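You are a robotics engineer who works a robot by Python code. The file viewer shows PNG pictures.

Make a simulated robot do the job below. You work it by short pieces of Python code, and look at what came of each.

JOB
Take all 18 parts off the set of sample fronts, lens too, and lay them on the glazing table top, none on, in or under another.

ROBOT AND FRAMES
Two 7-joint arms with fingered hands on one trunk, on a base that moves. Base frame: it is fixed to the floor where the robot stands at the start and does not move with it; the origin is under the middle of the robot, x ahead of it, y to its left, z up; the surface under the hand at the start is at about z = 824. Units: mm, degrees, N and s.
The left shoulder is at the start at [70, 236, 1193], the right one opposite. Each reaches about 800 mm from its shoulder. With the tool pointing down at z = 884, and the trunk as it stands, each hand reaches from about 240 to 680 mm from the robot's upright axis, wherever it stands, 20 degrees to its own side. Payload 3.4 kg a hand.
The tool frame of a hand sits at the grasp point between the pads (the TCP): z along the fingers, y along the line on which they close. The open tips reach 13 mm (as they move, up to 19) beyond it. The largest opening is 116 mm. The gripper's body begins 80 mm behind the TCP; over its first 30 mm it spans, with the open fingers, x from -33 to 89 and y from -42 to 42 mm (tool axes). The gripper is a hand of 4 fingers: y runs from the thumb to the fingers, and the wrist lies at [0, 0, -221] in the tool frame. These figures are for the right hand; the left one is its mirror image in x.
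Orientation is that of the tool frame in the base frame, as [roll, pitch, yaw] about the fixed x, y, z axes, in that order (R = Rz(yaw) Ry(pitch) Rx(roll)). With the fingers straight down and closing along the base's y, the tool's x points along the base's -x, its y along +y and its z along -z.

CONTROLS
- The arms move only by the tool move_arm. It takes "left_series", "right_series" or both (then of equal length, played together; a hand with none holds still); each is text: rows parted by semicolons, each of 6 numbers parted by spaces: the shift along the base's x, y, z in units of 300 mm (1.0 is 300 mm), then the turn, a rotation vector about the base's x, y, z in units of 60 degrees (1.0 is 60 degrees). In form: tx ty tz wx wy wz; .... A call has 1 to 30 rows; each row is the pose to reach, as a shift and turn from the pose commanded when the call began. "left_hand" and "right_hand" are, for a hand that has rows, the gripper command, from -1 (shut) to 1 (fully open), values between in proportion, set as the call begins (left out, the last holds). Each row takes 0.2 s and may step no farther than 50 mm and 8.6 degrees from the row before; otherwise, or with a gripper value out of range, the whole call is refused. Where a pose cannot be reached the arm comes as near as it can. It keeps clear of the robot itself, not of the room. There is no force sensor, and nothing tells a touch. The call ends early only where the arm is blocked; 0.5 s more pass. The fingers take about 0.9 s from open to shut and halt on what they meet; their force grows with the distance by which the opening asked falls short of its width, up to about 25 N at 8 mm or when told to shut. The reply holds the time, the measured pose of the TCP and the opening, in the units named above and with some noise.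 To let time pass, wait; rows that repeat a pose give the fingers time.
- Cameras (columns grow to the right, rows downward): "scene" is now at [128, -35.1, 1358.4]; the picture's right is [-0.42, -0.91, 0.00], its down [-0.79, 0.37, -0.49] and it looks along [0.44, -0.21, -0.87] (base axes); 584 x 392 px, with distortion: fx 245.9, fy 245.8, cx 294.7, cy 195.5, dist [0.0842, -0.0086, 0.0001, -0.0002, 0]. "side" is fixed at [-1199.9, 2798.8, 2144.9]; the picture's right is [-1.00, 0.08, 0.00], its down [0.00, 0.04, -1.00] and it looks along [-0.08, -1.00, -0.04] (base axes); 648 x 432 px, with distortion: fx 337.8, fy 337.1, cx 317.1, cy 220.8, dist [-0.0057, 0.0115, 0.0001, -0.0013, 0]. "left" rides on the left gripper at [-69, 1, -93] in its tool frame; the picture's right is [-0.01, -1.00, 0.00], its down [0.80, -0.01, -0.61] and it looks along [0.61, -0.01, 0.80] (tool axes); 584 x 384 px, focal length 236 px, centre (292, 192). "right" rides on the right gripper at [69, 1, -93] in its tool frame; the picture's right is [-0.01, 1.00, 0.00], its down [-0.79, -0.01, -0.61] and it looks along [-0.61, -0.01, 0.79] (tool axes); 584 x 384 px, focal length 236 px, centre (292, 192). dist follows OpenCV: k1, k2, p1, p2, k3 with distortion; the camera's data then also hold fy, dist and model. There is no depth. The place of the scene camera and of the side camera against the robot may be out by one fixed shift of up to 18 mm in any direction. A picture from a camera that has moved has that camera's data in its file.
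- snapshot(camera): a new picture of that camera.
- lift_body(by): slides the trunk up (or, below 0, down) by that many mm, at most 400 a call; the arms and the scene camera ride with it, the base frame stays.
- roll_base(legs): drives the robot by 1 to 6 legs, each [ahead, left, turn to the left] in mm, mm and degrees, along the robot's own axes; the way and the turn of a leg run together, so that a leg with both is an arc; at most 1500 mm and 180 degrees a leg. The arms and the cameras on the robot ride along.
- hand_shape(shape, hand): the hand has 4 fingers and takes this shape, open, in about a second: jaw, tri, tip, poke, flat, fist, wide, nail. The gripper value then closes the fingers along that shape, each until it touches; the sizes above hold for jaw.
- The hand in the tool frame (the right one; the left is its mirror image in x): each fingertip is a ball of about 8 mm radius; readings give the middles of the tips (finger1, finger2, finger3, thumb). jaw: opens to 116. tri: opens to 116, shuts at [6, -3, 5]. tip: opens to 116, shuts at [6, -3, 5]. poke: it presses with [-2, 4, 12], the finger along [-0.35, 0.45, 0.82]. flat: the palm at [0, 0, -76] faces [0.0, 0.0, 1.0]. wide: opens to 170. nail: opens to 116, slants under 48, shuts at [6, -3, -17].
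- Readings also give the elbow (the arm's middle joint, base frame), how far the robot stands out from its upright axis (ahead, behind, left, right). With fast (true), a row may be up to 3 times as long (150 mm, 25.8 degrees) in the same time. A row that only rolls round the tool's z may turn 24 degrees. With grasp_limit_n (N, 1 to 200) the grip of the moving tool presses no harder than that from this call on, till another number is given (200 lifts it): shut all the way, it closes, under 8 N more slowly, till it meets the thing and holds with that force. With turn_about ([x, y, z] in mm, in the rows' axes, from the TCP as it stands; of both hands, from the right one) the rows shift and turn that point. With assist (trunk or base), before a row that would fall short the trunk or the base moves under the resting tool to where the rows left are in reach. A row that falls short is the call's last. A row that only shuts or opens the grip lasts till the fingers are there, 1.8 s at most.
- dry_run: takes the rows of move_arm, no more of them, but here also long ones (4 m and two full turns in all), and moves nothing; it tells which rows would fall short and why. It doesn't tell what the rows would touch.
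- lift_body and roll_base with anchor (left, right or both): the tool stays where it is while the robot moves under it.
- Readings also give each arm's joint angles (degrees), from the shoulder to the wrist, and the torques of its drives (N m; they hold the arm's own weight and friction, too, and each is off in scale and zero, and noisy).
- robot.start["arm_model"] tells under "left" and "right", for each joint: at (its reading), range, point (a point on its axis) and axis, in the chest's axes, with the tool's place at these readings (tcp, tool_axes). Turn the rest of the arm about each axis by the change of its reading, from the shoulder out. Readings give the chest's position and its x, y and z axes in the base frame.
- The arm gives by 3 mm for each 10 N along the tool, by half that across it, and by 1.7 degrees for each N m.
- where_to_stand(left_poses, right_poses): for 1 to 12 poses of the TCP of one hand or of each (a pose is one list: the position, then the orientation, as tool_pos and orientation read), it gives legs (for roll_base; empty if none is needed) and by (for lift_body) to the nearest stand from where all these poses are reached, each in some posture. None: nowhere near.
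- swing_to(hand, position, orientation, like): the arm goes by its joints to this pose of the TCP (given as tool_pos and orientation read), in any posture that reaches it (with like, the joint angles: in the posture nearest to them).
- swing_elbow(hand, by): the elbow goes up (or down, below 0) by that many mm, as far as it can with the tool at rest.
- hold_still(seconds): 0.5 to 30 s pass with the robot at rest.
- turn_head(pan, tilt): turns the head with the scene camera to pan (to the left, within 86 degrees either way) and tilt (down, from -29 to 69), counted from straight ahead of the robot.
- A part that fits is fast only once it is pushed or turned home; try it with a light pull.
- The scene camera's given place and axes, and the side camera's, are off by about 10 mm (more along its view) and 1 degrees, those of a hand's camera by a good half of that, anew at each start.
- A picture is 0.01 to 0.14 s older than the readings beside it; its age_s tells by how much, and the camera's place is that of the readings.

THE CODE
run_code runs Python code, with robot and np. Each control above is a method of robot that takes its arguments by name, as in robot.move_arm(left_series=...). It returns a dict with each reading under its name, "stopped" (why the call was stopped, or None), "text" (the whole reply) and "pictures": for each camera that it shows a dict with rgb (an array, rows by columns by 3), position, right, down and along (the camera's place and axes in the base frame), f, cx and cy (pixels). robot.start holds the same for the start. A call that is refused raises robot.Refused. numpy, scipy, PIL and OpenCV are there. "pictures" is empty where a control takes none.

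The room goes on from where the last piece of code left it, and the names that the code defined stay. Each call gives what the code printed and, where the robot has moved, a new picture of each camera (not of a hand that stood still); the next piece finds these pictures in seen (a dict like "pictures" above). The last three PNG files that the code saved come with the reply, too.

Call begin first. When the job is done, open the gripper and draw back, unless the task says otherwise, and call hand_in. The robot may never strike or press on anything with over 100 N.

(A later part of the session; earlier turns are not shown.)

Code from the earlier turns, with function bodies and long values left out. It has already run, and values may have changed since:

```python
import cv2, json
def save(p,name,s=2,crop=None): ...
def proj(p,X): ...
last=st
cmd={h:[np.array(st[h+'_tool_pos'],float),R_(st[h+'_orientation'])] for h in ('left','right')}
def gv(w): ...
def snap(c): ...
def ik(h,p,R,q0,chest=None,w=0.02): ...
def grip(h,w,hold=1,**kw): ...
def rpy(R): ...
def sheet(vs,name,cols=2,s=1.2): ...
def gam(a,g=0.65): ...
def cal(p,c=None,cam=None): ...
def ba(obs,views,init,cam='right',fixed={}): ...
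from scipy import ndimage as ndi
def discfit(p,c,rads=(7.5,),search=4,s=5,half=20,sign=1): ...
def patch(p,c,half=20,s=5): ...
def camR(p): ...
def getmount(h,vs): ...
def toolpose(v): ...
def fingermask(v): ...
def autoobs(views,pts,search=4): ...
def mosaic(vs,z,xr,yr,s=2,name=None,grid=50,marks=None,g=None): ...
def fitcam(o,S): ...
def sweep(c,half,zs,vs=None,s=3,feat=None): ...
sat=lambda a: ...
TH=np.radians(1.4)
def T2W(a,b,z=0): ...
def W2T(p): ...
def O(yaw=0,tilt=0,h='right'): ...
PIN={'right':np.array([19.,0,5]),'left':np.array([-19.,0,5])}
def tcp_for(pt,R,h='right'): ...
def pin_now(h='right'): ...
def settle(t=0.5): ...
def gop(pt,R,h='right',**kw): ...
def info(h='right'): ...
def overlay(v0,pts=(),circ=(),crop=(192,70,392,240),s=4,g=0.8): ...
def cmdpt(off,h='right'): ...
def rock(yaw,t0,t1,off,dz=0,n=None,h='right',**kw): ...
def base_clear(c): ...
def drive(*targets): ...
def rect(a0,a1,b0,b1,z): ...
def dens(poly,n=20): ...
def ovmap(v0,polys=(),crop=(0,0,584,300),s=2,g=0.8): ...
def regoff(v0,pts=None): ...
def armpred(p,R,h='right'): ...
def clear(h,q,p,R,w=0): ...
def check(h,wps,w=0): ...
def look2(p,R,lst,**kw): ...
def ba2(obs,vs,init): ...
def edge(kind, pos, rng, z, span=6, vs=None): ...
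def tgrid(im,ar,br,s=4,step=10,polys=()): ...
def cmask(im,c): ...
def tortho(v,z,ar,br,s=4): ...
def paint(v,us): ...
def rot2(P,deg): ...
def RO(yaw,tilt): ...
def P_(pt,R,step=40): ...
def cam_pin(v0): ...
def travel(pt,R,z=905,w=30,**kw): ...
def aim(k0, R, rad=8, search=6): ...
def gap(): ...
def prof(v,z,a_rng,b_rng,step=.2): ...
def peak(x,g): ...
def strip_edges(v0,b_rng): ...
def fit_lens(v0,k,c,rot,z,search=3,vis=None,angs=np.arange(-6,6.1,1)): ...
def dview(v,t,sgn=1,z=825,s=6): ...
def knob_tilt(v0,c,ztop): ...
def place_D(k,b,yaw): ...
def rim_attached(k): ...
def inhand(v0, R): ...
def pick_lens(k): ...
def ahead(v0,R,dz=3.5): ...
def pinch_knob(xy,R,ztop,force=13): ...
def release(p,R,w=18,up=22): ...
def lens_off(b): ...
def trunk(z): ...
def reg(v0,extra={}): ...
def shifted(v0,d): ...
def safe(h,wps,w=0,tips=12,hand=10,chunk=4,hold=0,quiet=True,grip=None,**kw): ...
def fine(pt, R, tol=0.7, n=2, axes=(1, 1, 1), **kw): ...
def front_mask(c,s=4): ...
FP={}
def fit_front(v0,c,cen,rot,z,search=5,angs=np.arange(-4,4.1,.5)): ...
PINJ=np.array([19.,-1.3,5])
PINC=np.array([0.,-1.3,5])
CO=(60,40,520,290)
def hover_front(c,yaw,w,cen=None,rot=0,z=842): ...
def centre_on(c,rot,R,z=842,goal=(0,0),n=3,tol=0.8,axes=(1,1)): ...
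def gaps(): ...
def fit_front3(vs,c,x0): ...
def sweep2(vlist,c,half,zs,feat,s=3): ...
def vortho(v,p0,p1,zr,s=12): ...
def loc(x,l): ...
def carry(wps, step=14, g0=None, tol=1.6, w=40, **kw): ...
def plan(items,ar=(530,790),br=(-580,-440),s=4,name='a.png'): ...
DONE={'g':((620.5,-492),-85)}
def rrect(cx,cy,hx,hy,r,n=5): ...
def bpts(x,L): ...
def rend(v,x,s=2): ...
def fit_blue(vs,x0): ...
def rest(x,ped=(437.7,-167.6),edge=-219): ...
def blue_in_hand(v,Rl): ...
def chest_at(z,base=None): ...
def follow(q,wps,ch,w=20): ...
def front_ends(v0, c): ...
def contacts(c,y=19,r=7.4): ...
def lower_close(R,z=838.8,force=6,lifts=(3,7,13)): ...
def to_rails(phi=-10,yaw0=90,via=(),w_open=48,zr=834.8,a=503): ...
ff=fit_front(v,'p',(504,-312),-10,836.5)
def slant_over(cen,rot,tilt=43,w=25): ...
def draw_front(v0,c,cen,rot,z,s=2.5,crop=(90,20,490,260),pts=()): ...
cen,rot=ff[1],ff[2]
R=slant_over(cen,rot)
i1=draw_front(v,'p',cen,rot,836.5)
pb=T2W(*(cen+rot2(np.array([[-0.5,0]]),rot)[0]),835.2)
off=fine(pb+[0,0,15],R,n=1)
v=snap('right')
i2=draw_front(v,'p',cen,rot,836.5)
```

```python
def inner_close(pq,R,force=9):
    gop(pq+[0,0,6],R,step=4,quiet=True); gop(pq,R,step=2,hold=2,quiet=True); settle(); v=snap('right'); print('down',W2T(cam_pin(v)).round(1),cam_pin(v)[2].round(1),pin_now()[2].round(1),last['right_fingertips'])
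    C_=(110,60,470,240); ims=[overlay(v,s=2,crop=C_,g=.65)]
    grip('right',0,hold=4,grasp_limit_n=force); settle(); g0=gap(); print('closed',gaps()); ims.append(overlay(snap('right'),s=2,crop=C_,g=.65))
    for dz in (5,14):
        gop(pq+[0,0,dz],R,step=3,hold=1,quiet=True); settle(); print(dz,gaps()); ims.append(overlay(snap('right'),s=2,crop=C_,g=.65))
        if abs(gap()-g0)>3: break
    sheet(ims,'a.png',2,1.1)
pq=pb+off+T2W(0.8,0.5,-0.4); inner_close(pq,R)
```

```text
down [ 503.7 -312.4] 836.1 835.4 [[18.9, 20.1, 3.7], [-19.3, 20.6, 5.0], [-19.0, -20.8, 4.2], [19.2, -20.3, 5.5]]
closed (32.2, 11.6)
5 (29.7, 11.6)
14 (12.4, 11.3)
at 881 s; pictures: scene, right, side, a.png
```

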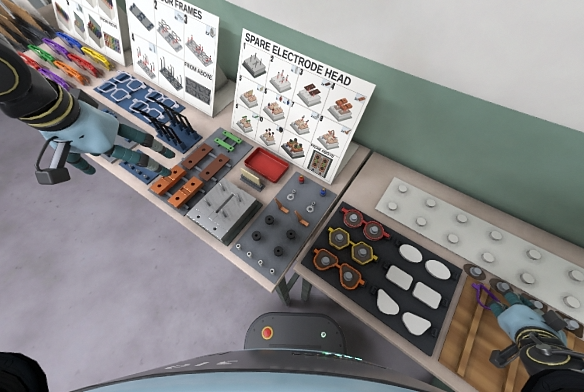

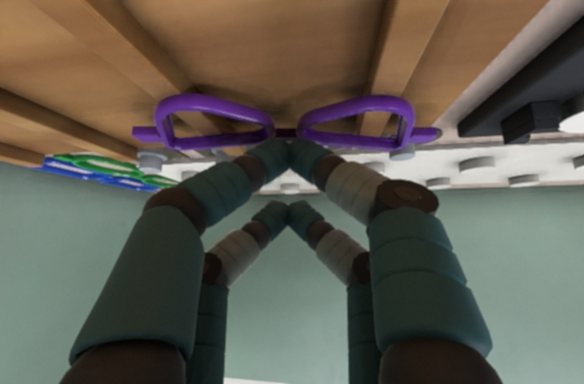

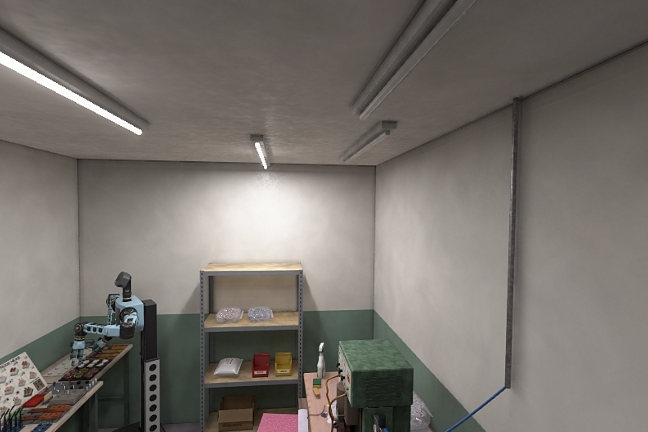

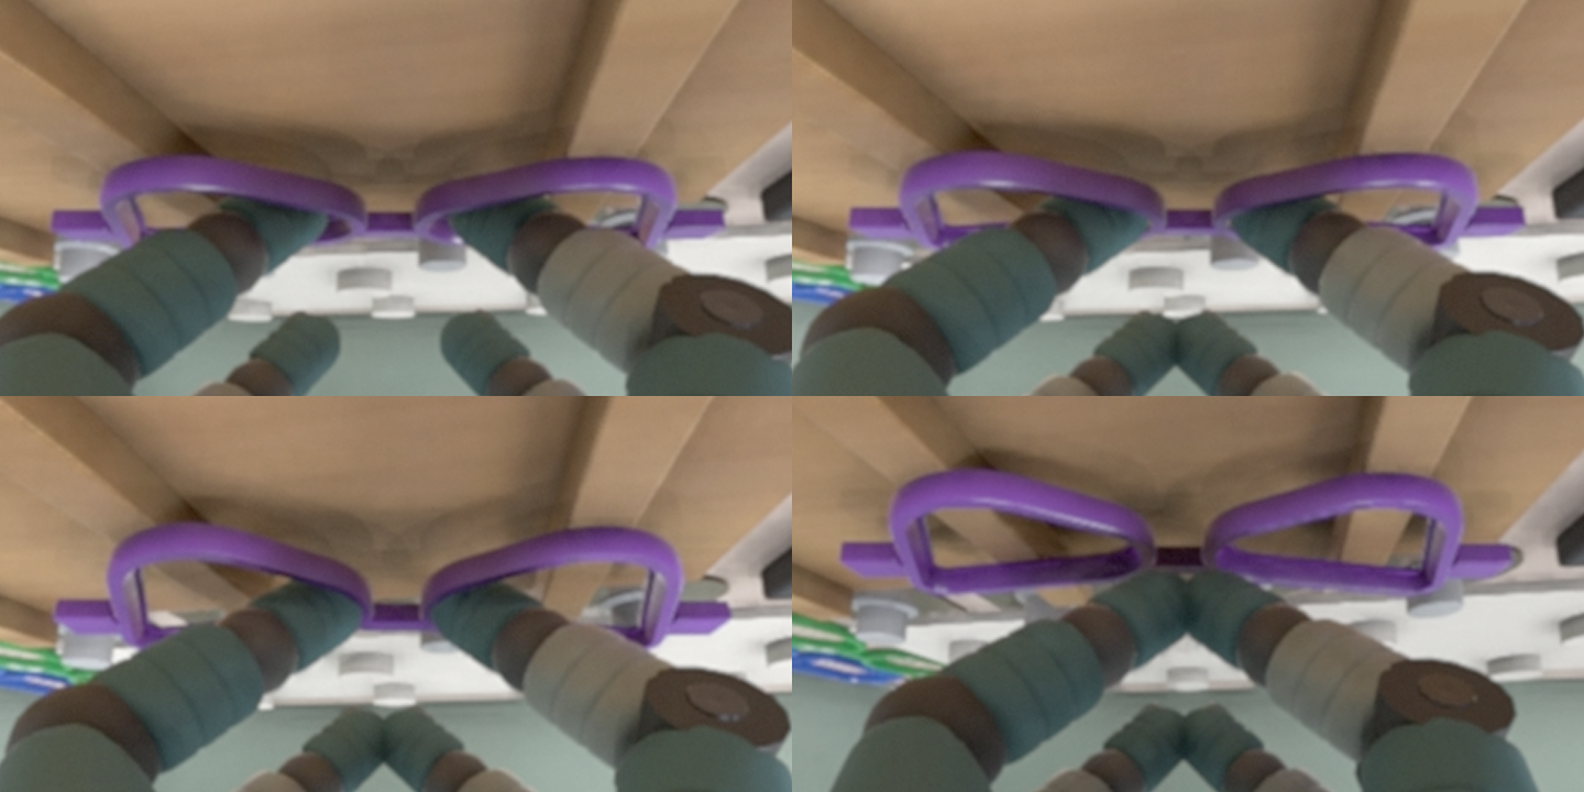

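```python
gop(pq+[0,0,26],R,step=6,quiet=True); R=RO(rot,22); safe('right',[P_(pq+T2W(12,0,42),R)],w=25,hold=1,grip=gv(25)); settle(); v=snap('right'); ff=fit_front(v,'p',cen,rot,836.3); print(ff); info()
save(draw_front(v,'p',ff[1],ff[2],836.3,crop=(90,0,490,240)),'a.png',1); save(gam(v['rgb'],.7),'b.png',5,crop=(170,10,400,130))
```

```text
(0.91, array([ 504. , -314.5]), -10.0)
pin [ 523.4 -300.7  875.6] w 24.9 tips [[19.1, 20.5, 4.9], [-20.1, 20.5, 3.4], [-19.5, -20.2, 5.1], [19.1, -19.6, 4.2]] q [35.0, 107.0, -100.0, 124.0, 15.0, -34.0, 23.0] elb [384.1, -420.6, 1360.7] out [440.0, 263.0, 568.0, 566.0]
at 883 s; pictures: scene, right, side, a.png, b.png
```

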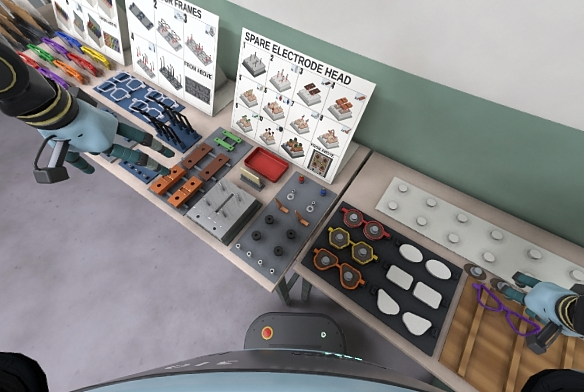

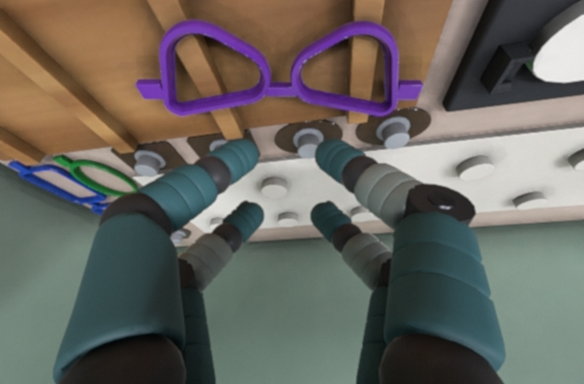

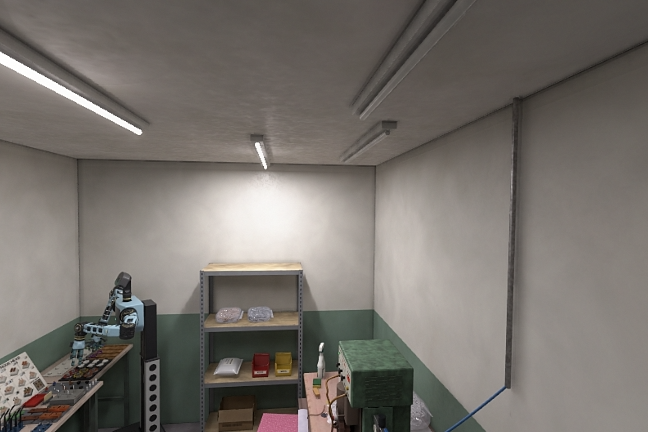

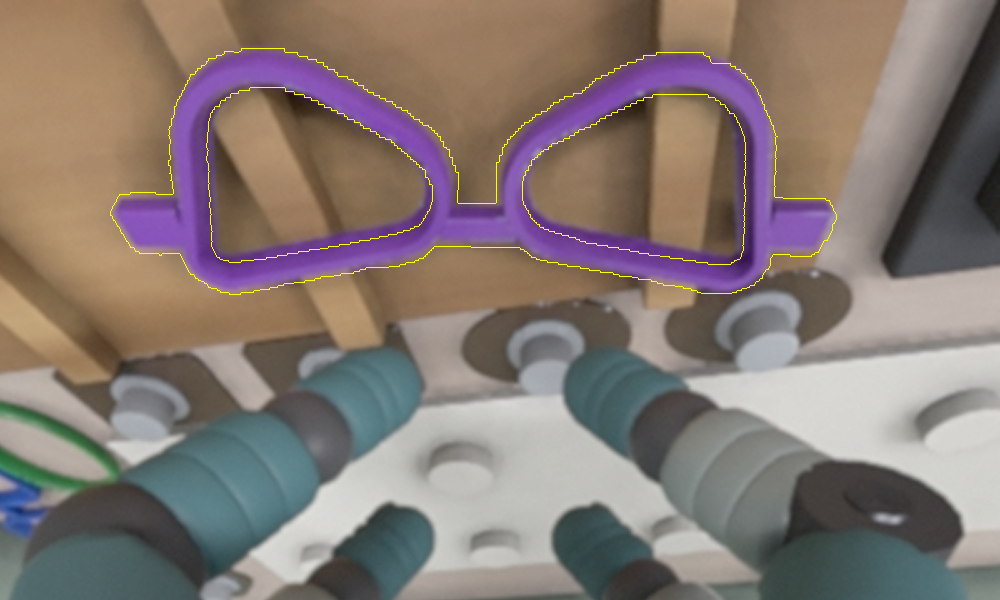

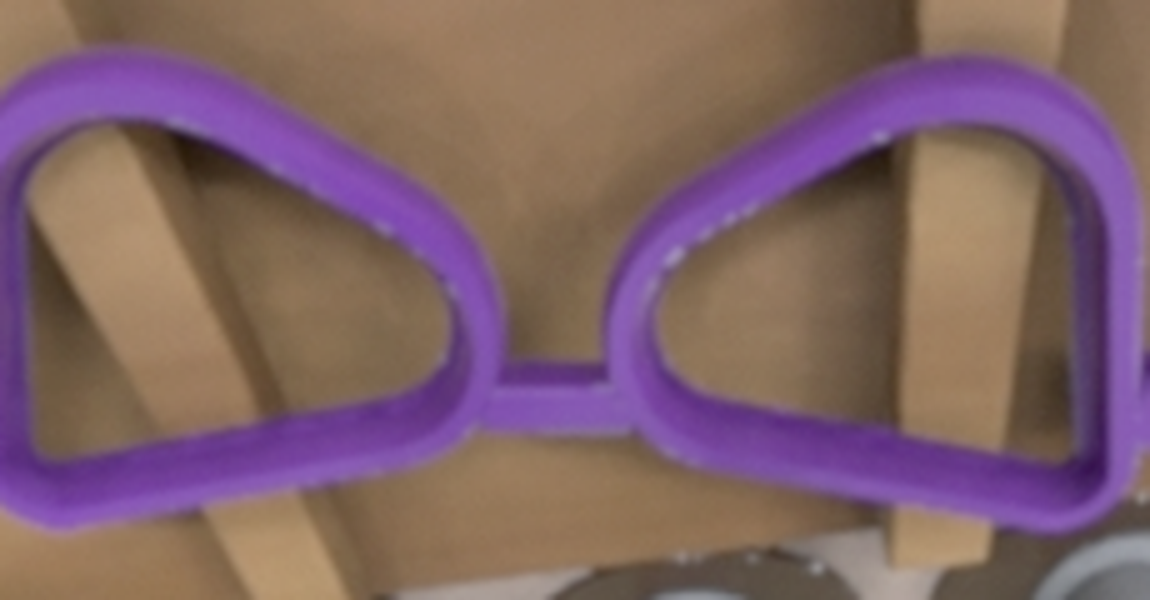

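```python
cen,rot=ff[1],ff[2]; R=RO(rot,22)
pb=T2W(*(cen+rot2(np.array([[0.0,0]]),rot)[0]),833.0)
gop(pb+[0,0,16],R,step=8,hold=1,quiet=True); off=fine(pb+[0,0,16],R,n=1); v=snap('right'); f2=fit_front(v,'p',cen,rot,836.3); print(off,f2); save(draw_front(v,'p',cen,rot,836.3),'b.png',1)
pq=pb+np.clip(off,-2,2)
gop(pq+[0,0,7],R,step=4,quiet=True); gop(pq,R,step=2,hold=2,quiet=True); settle(); v=snap('right'); print('down',W2T(cam_pin(v)).round(1),cam_pin(v)[2].round(1),pin_now()[2].round(1),pq[2],last['right_fingertips'])
C_=(110,60,470,240); ims=[overlay(v,s=2,crop=C_,g=.65)]
grip('right',0,hold=5,grasp_limit_n=6); settle(); g0=gap(); print('closed',gaps(),last['right_fingertips']); ims.append(overlay(snap('right'),s=2,crop=C_,g=.65))
for dz in (3,6):
    gop(pq+[0,0,dz],R,step=3,hold=1,quiet=True); settle(); print(dz,gaps()); ims.append(overlay(snap('right'),s=2,crop=C_,g=.65))
sheet(ims,'a.png',2,1.1)
```

```text
[-0.47402841  1.65470907  0.58960817] (0.76, array([ 504.5, -314. ]), -9.5)
down [ 504.2 -314.6] 833.9 833.6 833.5896081749459 [[19.1, 20.5, 4.9], [-20.1, 20.5, 3.4], [-19.5, -20.2, 5.1], [18.7, -21.5, 4.7]]
closed (33.4, 11.6) [[19.0, 16.6, 3.1], [-18.3, 7.2, 4.1], [-18.9, -4.4, 4.0], [19.0, -16.8, 4.5]]
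3 (33.6, 13.2)
6 (33.6, 13.2)
at 894 s; pictures: scene, right, side, b.png, a.png
```

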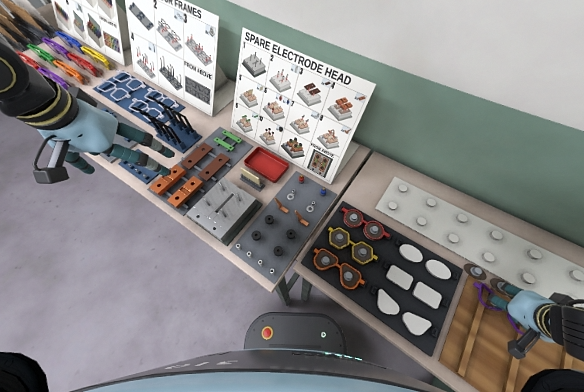

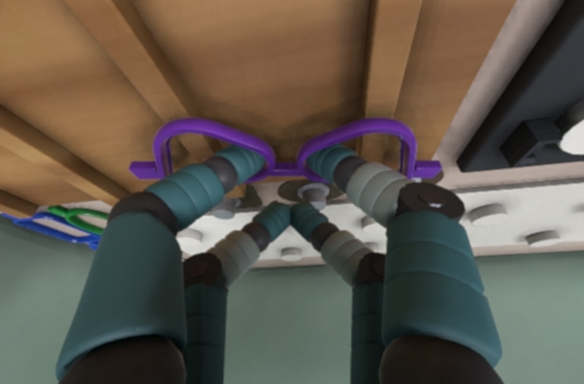

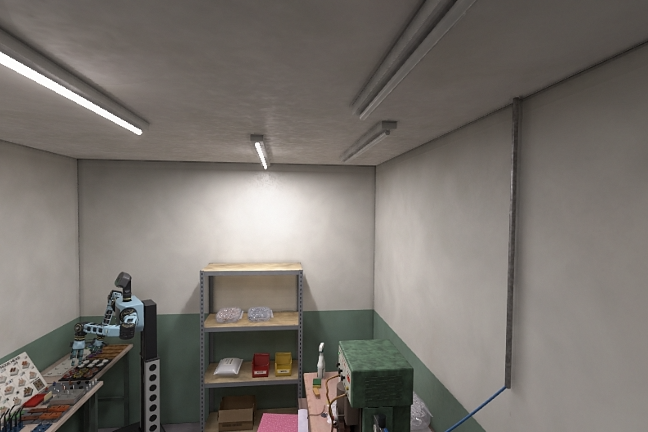

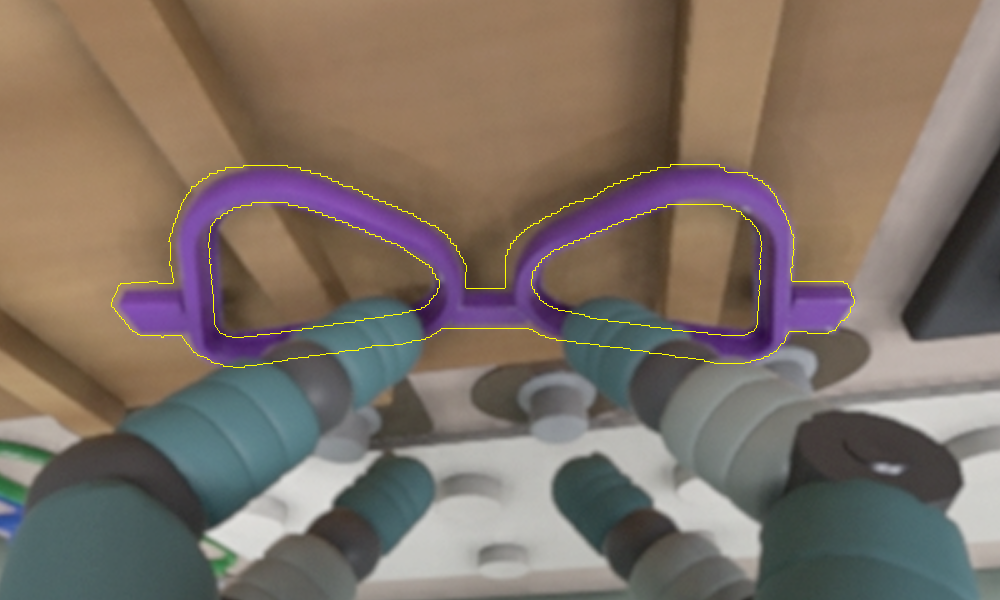

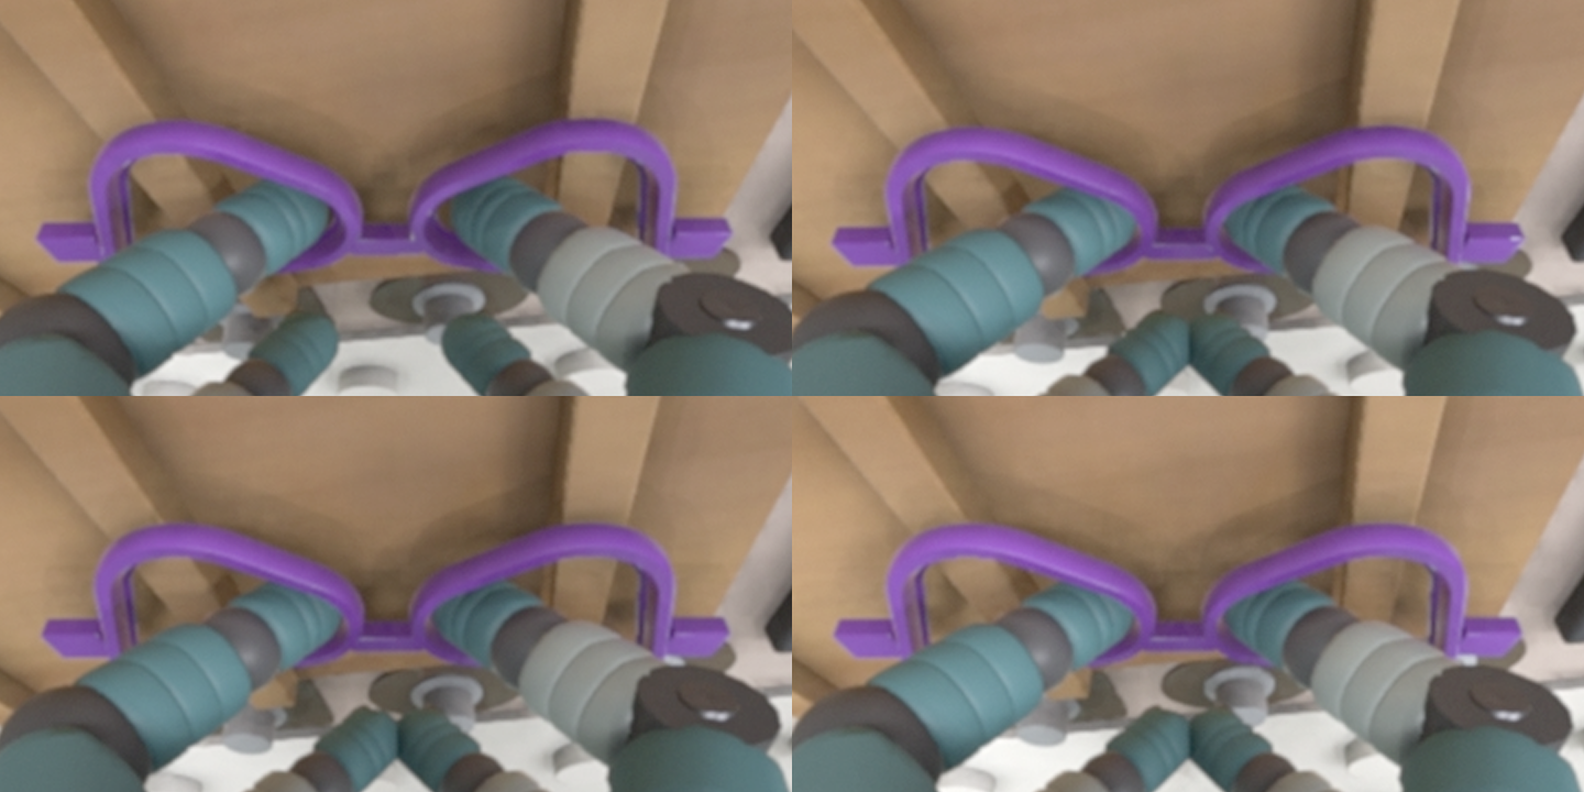

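```python
def heldmask(v,c): return ndi.binary_opening(cmask(v['rgb'],c),iterations=1)
def hstat(v,c,box=(90,80,490,215)):
    m=heldmask(v,c)[box[1]:box[3],box[0]:box[2]]; ys,xs=np.nonzero(m)
    if len(xs)<50: return None
    L=xs<195; return np.round([np.percentile(ys[L],2)+box[1],np.percentile(ys[~L],2)+box[1],np.percentile(xs,.3)+box[0],np.percentile(xs,99.7)+box[0],ys.mean()+box[1]],1).tolist()
print(hstat(snap('right'),'p'))
gop(pq+[0,0,9],R,step=3,quiet=True)
for i in range(3): settle(2.5); print(gaps(),hstat(snap('right'),'p'))
W=[(cmd['right'][0],cmd['right'][1]),P_(T2W(504,-314,856),R),P_(T2W(650,-270,854),RO(-3,24)),P_(T2W(700,0,854),RO(0,30)),P_(T2W(735,57,850),RO(0,38)),P_(T2W(745,57,832),RO(0,39))]
print(follow(np.array(last['right_joint angles']),W,None))
```

```text
[120.4, 120.0, 132.0, 438.0, 147.5]
(33.6, 13.2) [122.0, 122.0, 132.0, 438.0, 147.4]
(33.6, 13.2) [122.0, 122.0, 132.0, 438.0, 147.4]
(33.6, 13.2) [122.0, 122.0, 132.0, 438.0, 147.3]
({'elb': 74, 'wri': 106, 'elbz': 243, 'lim': 21, 'q6': 33}, 0.0, [[35, 100, -105, 120, 7, -36, 32], [35, 103, -103, 123, 9, -35, 30], [42, 89, -90, 100, 42, -33, -8], [53, 47, -85, 81, 34, -59, -2], [55, 34, -86, 66, 26, -58, 1], [54, 30, -86, 58, 24, -53, 1]])
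at 902 s; pictures: scene, right, side
```

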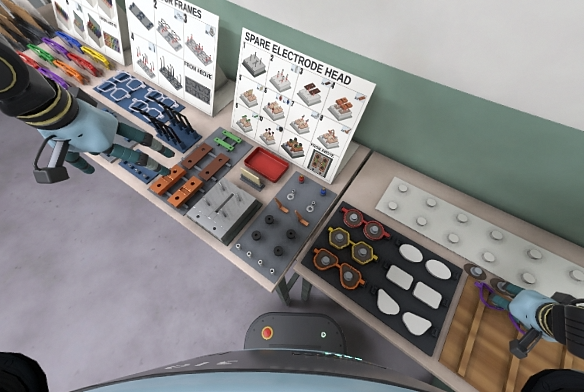

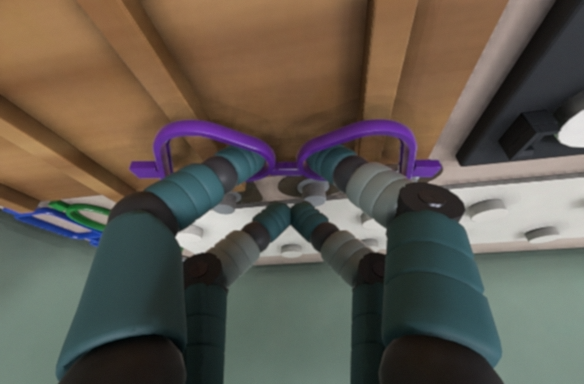

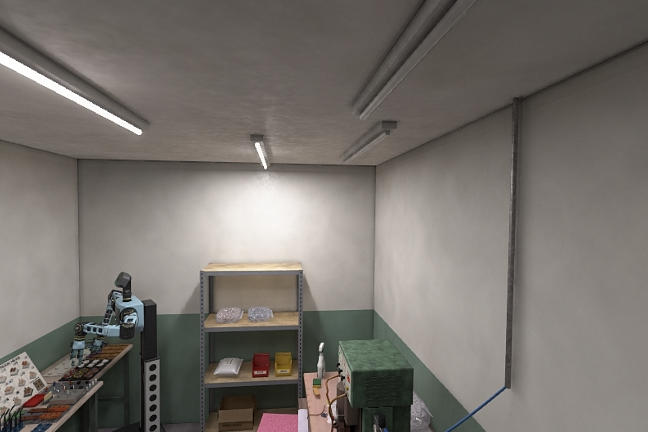

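```python
carry([(504,-314,855,R)],step=5,w=10)
carry([(650,-270,854,RO(-3,23)),(690,-120,852,RO(0,25)),(715,20,852,RO(0,28))],step=15,w=10,tips=8)
R=RO(0,36); carry([(735,55,848,R)],step=8,w=10,tips=5); gop(T2W(735,55,848),R,hold=1,quiet=True); settle(); v=snap('right'); print(hstat(v,'p')); info(); print(W2T(cam_pin(v)),cam_pin(v)[2])
save(ovmap(v,crop=(0,0,584,300)),'a.png',1)
```

```text
(504, -314, 855) [33.6 13.2] [35, 103, -104, 122, 8, -35, 30]
(650, -270, 854) [33.6 13.2] [37, 89, -85, 100, 46, -33, -12]
(690, -120, 852) [33.6 13.2] [47, 67, -83, 92, 42, -50, -10]
(715, 20, 852) [33.6 13.2] [54, 43, -84, 74, 39, -59, -8]
(735, 55, 848) [33.6 13.2] [54, 35, -84, 66, 28, -58, -2]
[126.0, 125.0, 133.0, 437.0, 148.3]
pin [733.7  73.  847.8] w 11.4 tips [[19.5, 17.1, 5.0], [-19.7, 7.9, 4.6], [-19.4, -5.3, 3.9], [18.1, -16.5, 5.0]] q [54.0, 35.0, -85.0, 66.0, 28.0, -57.0, -2.0] elb [496.1, -175.9, 1182.2] out [647.0, 263.0, 569.0, 435.0]
[735.38462576  54.82181271] 848.5660202835459
at 913 s; pictures: scene, right, side, a.png
```

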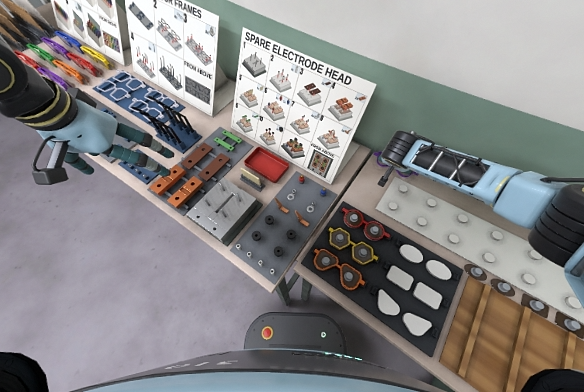

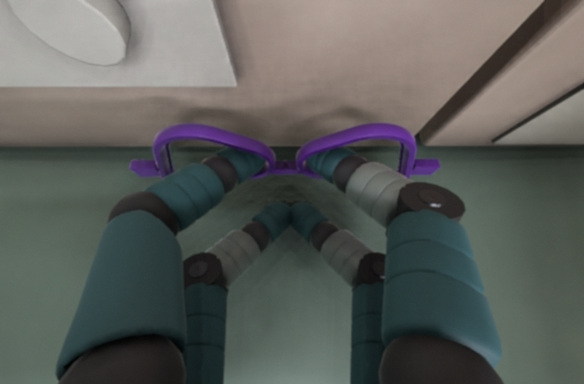

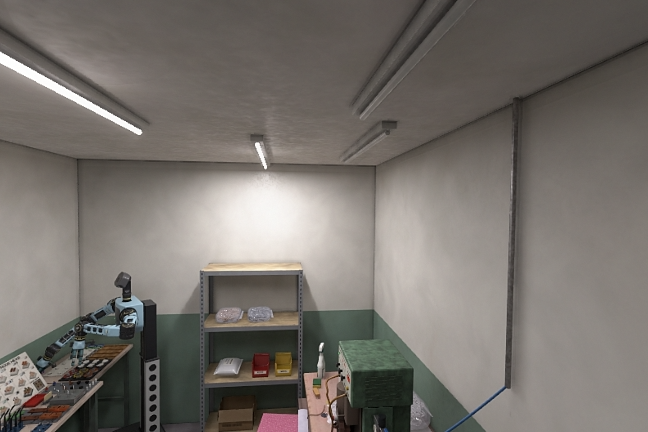

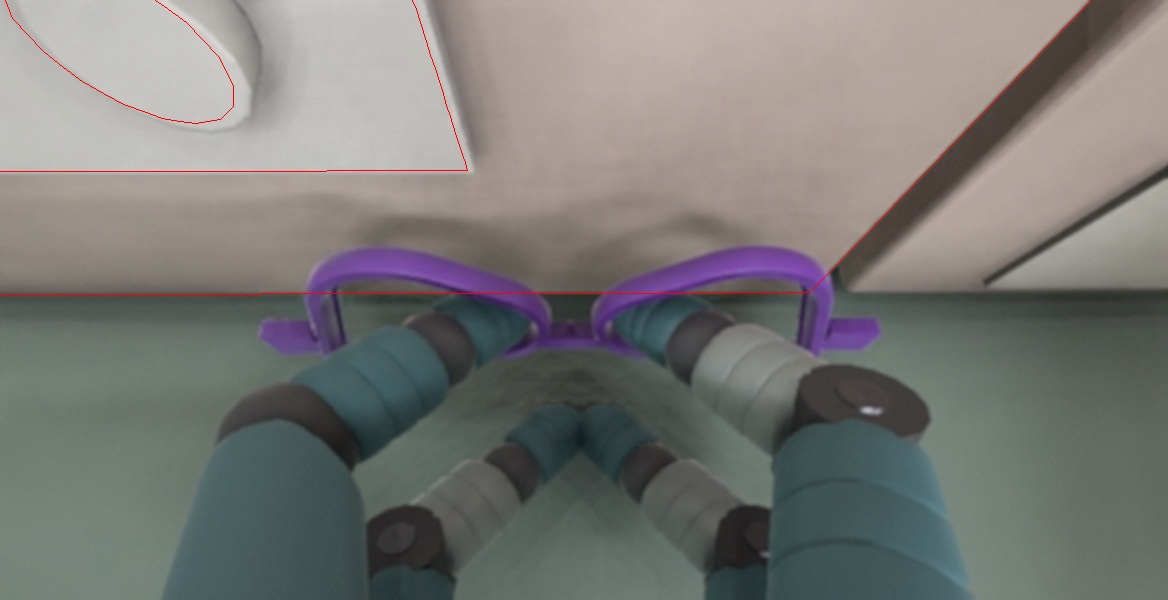

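```python
def set_C(a,b,tilt,c,w_open=25,zt=831.0):
    R=RO(0,tilt); tg=T2W(a,b,zt)
    gop(tg+T2W(-2,0,10),R,step=4,hold=1,quiet=True); settle(); v=snap('right'); off=np.clip(tg+T2W(-2,0,10)-(cam_pin(v)+pin_now())/2,-2,2); print('off',off.round(1),gaps(),hstat(v,c))
    tg=tg+off; gop(tg,R,step=2.5,hold=2,quiet=True); v1=snap('right'); print('down',W2T(cam_pin(v1)).round(1),cam_pin(v1)[2].round(1),gaps(),last['right_fingertips'])
    grip('right',w_open,hold=4); v2=snap('right'); print(W2T(cam_pin(v2)).round(1),last['right_fingertips'])
    gop(tg+[0,0,7],R,step=3,quiet=True); gop(tg+T2W(-4,0,24),R,step=6,quiet=True); safe('right',[P_(tg+T2W(-14,0,58),RO(0,12),15)],w=w_open,hold=1,tips=0,hand=0); settle(); v3=snap('right')
    ff=fit_front(v3,c,(a,b),0,824.3,search=7,angs=np.arange(-8,8.1,1)); print(ff)
    sheet([overlay(x,s=2,crop=(0,0,584,220)) for x in (v1,v2,v3)],'a.png',1,1); save(tgrid(gam(tortho(cal(v3),825,(700,790),(b-95,b+95),5),.8),(700,790),(b-95,b+95),5,10),'b.png',1); return ff
ff=set_C(745.5,57,41,'p')
```

```text
off [-1.  -0.  -1.4] (33.6, 13.2) [127.0, 126.0, 133.0, 437.0, 148.2]
down [744.   54.7] 830.3 (33.6, 13.2) [[19.5, 17.1, 5.0], [-19.7, 7.9, 4.6], [-19.4, -5.3, 3.9], [18.1, -16.5, 5.0]]
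[743.9  54.5] [[19.1, 21.1, 4.6], [-19.1, 20.0, 3.9], [-19.0, -19.7, 4.4], [19.1, -21.1, 4.5]]
(0.82, array([745.5,  57. ]), -2.0)
at 922 s; pictures: scene, right, side, a.png, b.png
```

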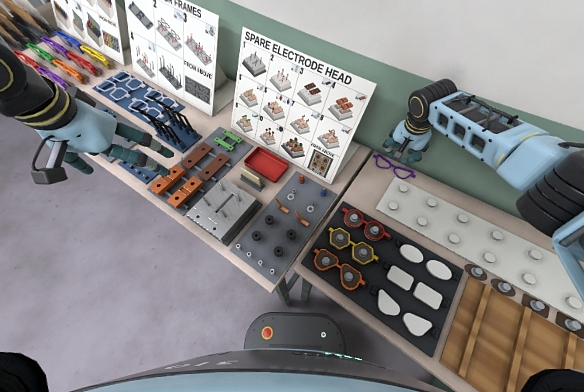

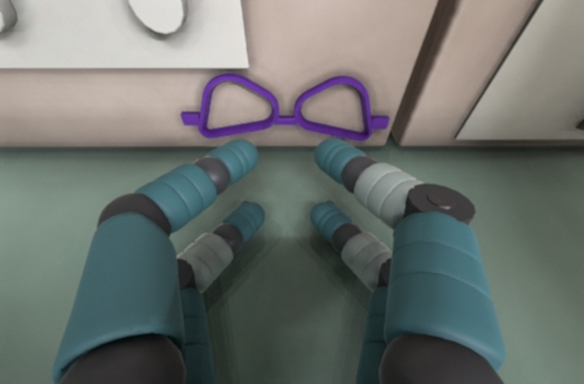

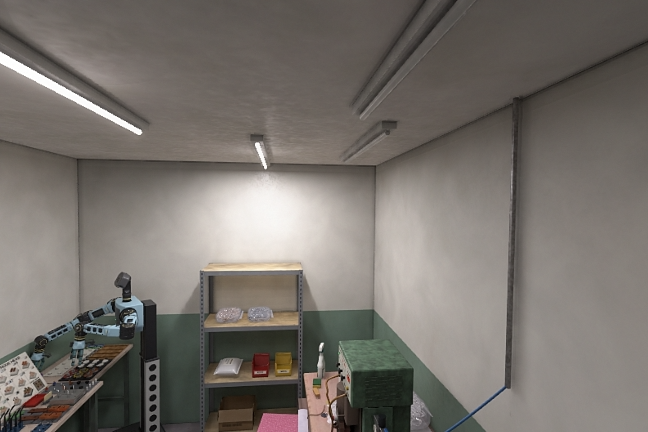

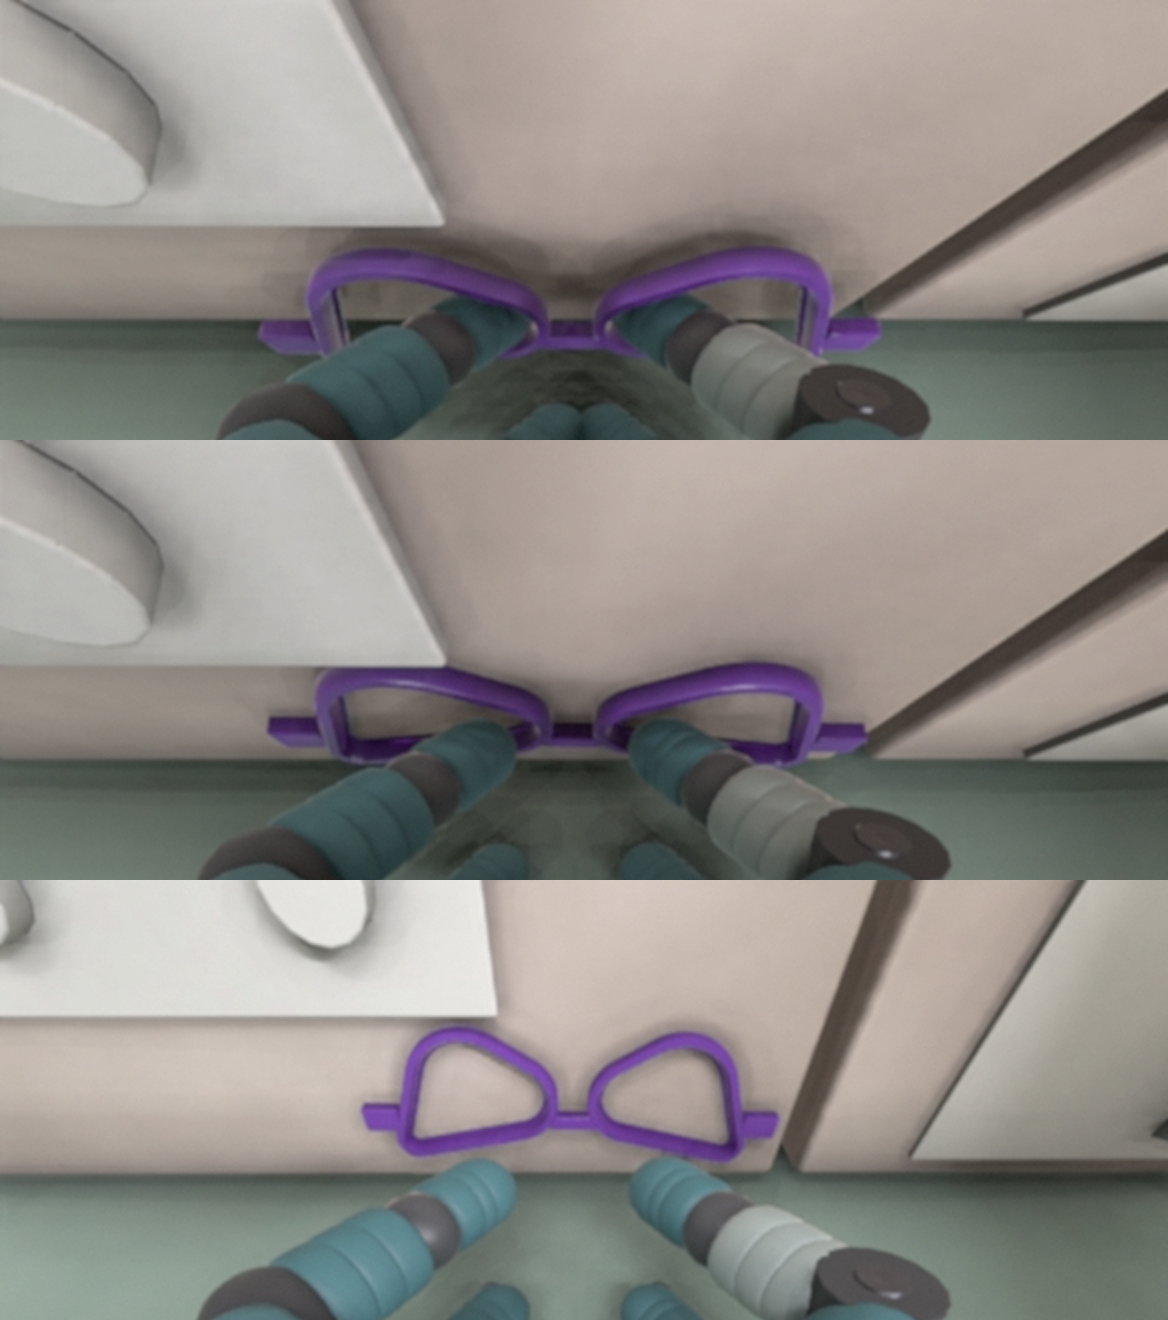

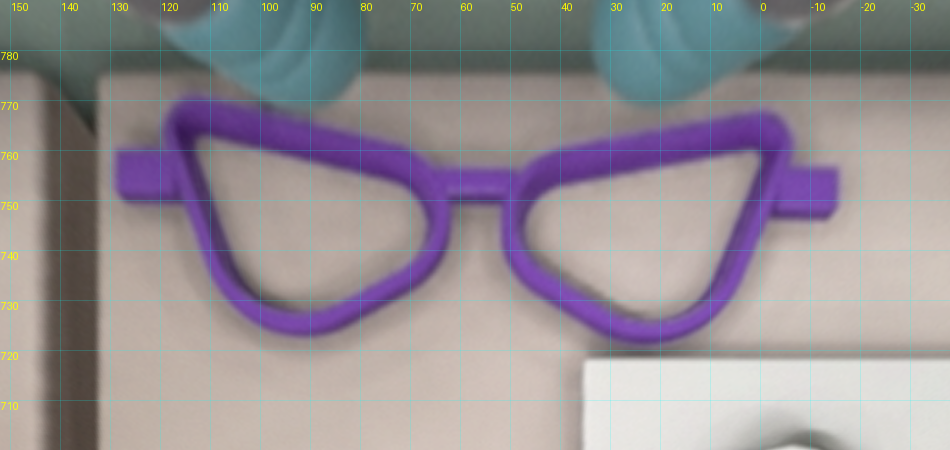

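```python
DONE['p']=((745.5,57),-2)
vc=[]
for (a,b,z,yaw,tl) in [(690,70,900,0,5),(600,70,900,0,5),(560,70,900,45,10),(620,50,890,90,20)]:
    travel(T2W(a,b,z),RO(yaw,tl),z=895,w=25); settle(); vc.append(snap('right')); info()
vc.append(snap('scene'))
sheet([ovmap(v,crop=(0,0,584,384),s=2,g=.7) for v in vc[:4]],'a.png',2,.75); save(vc[4],'b.png',4,crop=(220,10,460,230))
```

```text
Traceback (most recent call last):
  File "code121", line 4, in <module>
    travel(T2W(a,b,z),RO(yaw,tl),z=895,w=25); settle(); vc.append(snap('right')); info()
    ~~~~~~^^^^^^^^^^^^^^^^^^^^^^^^^^^^^^^^^^
  File "code39", line 16, in travel
    return safe('right',w_,w=w,hold=1,**kw)
  File "code60", line 5, in safe
    assert ok(m,e),(m,e,q)
           ~~^^^^^
AssertionError: ({'elbow': 209, 'wrist': 21, 'tips': 8, 'hand': 10, 'elbz': 279, 'camz': 140}, 0.0, [62.0, 31.0, -75.0, 55.0, 66.0, -73.0, -32.0])
at 922 s; pictures: none, as the robot has not moved
```

```python
gop(T2W(700,62,895),RO(0,10),step=15,quiet=True)
vc=[]
for (a,b,z,yaw,tl) in [(690,70,900,0,5),(600,70,900,0,5),(560,70,900,45,10),(620,50,895,90,20)]:
    travel(T2W(a,b,z),RO(yaw,tl),z=895,w=25); settle(); vc.append(snap('right')); info()
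vc.append(snap('scene'))
sheet([ovmap(v,crop=(0,0,584,384),s=2,g=.7) for v in vc[:4]],'a.png',2,.75); save(vc[4],'b.png',4,crop=(220,10,460,230))
```

```text
pin [689.6  85.2 900. ] w 25.7 tips [[19.1, 21.1, 4.6], [-19.1, 20.0, 3.9], [-19.0, -19.7, 4.4], [19.1, -21.1, 4.5]] q [62.0, 32.0, -75.0, 56.0, 66.0, -74.0, -32.0] elb [508.1, -149.4, 1208.0] out [645.0, 263.0, 570.0, 423.0]
pin [599.8  84.5 901.7] w 25.7 tips [[19.1, 21.1, 4.6], [-19.1, 20.0, 3.9], [-19.0, -19.7, 4.4], [19.1, -21.1, 4.5]] q [58.0, 41.0, -78.0, 84.0, 62.0, -77.0, -13.0] elb [506.6, -199.8, 1205.2] out [569.0, 263.0, 570.0, 465.0]
pin [558.2  83.6 900.9] w 25.7 tips [[19.1, 21.1, 4.6], [-19.1, 20.0, 3.9], [-19.0, -19.7, 4.4], [19.1, -21.1, 4.5]] q [57.0, 47.0, -82.0, 98.0, 58.0, -69.0, -47.0] elb [508.2, -223.7, 1207.7] out [517.0, 263.0, 569.0, 483.0]
pin [619.   66.7 894.5] w 25.7 tips [[19.1, 21.1, 4.6], [-19.1, 20.0, 3.9], [-19.0, -19.7, 4.4], [19.1, -21.1, 4.5]] q [58.0, 54.0, -83.0, 89.0, 79.0, -52.0, -113.0] elb [503.8, -259.3, 1223.3] out [570.0, 263.0, 569.0, 508.0]
at 931 s; pictures: scene, right, side, a.png, b.png
```

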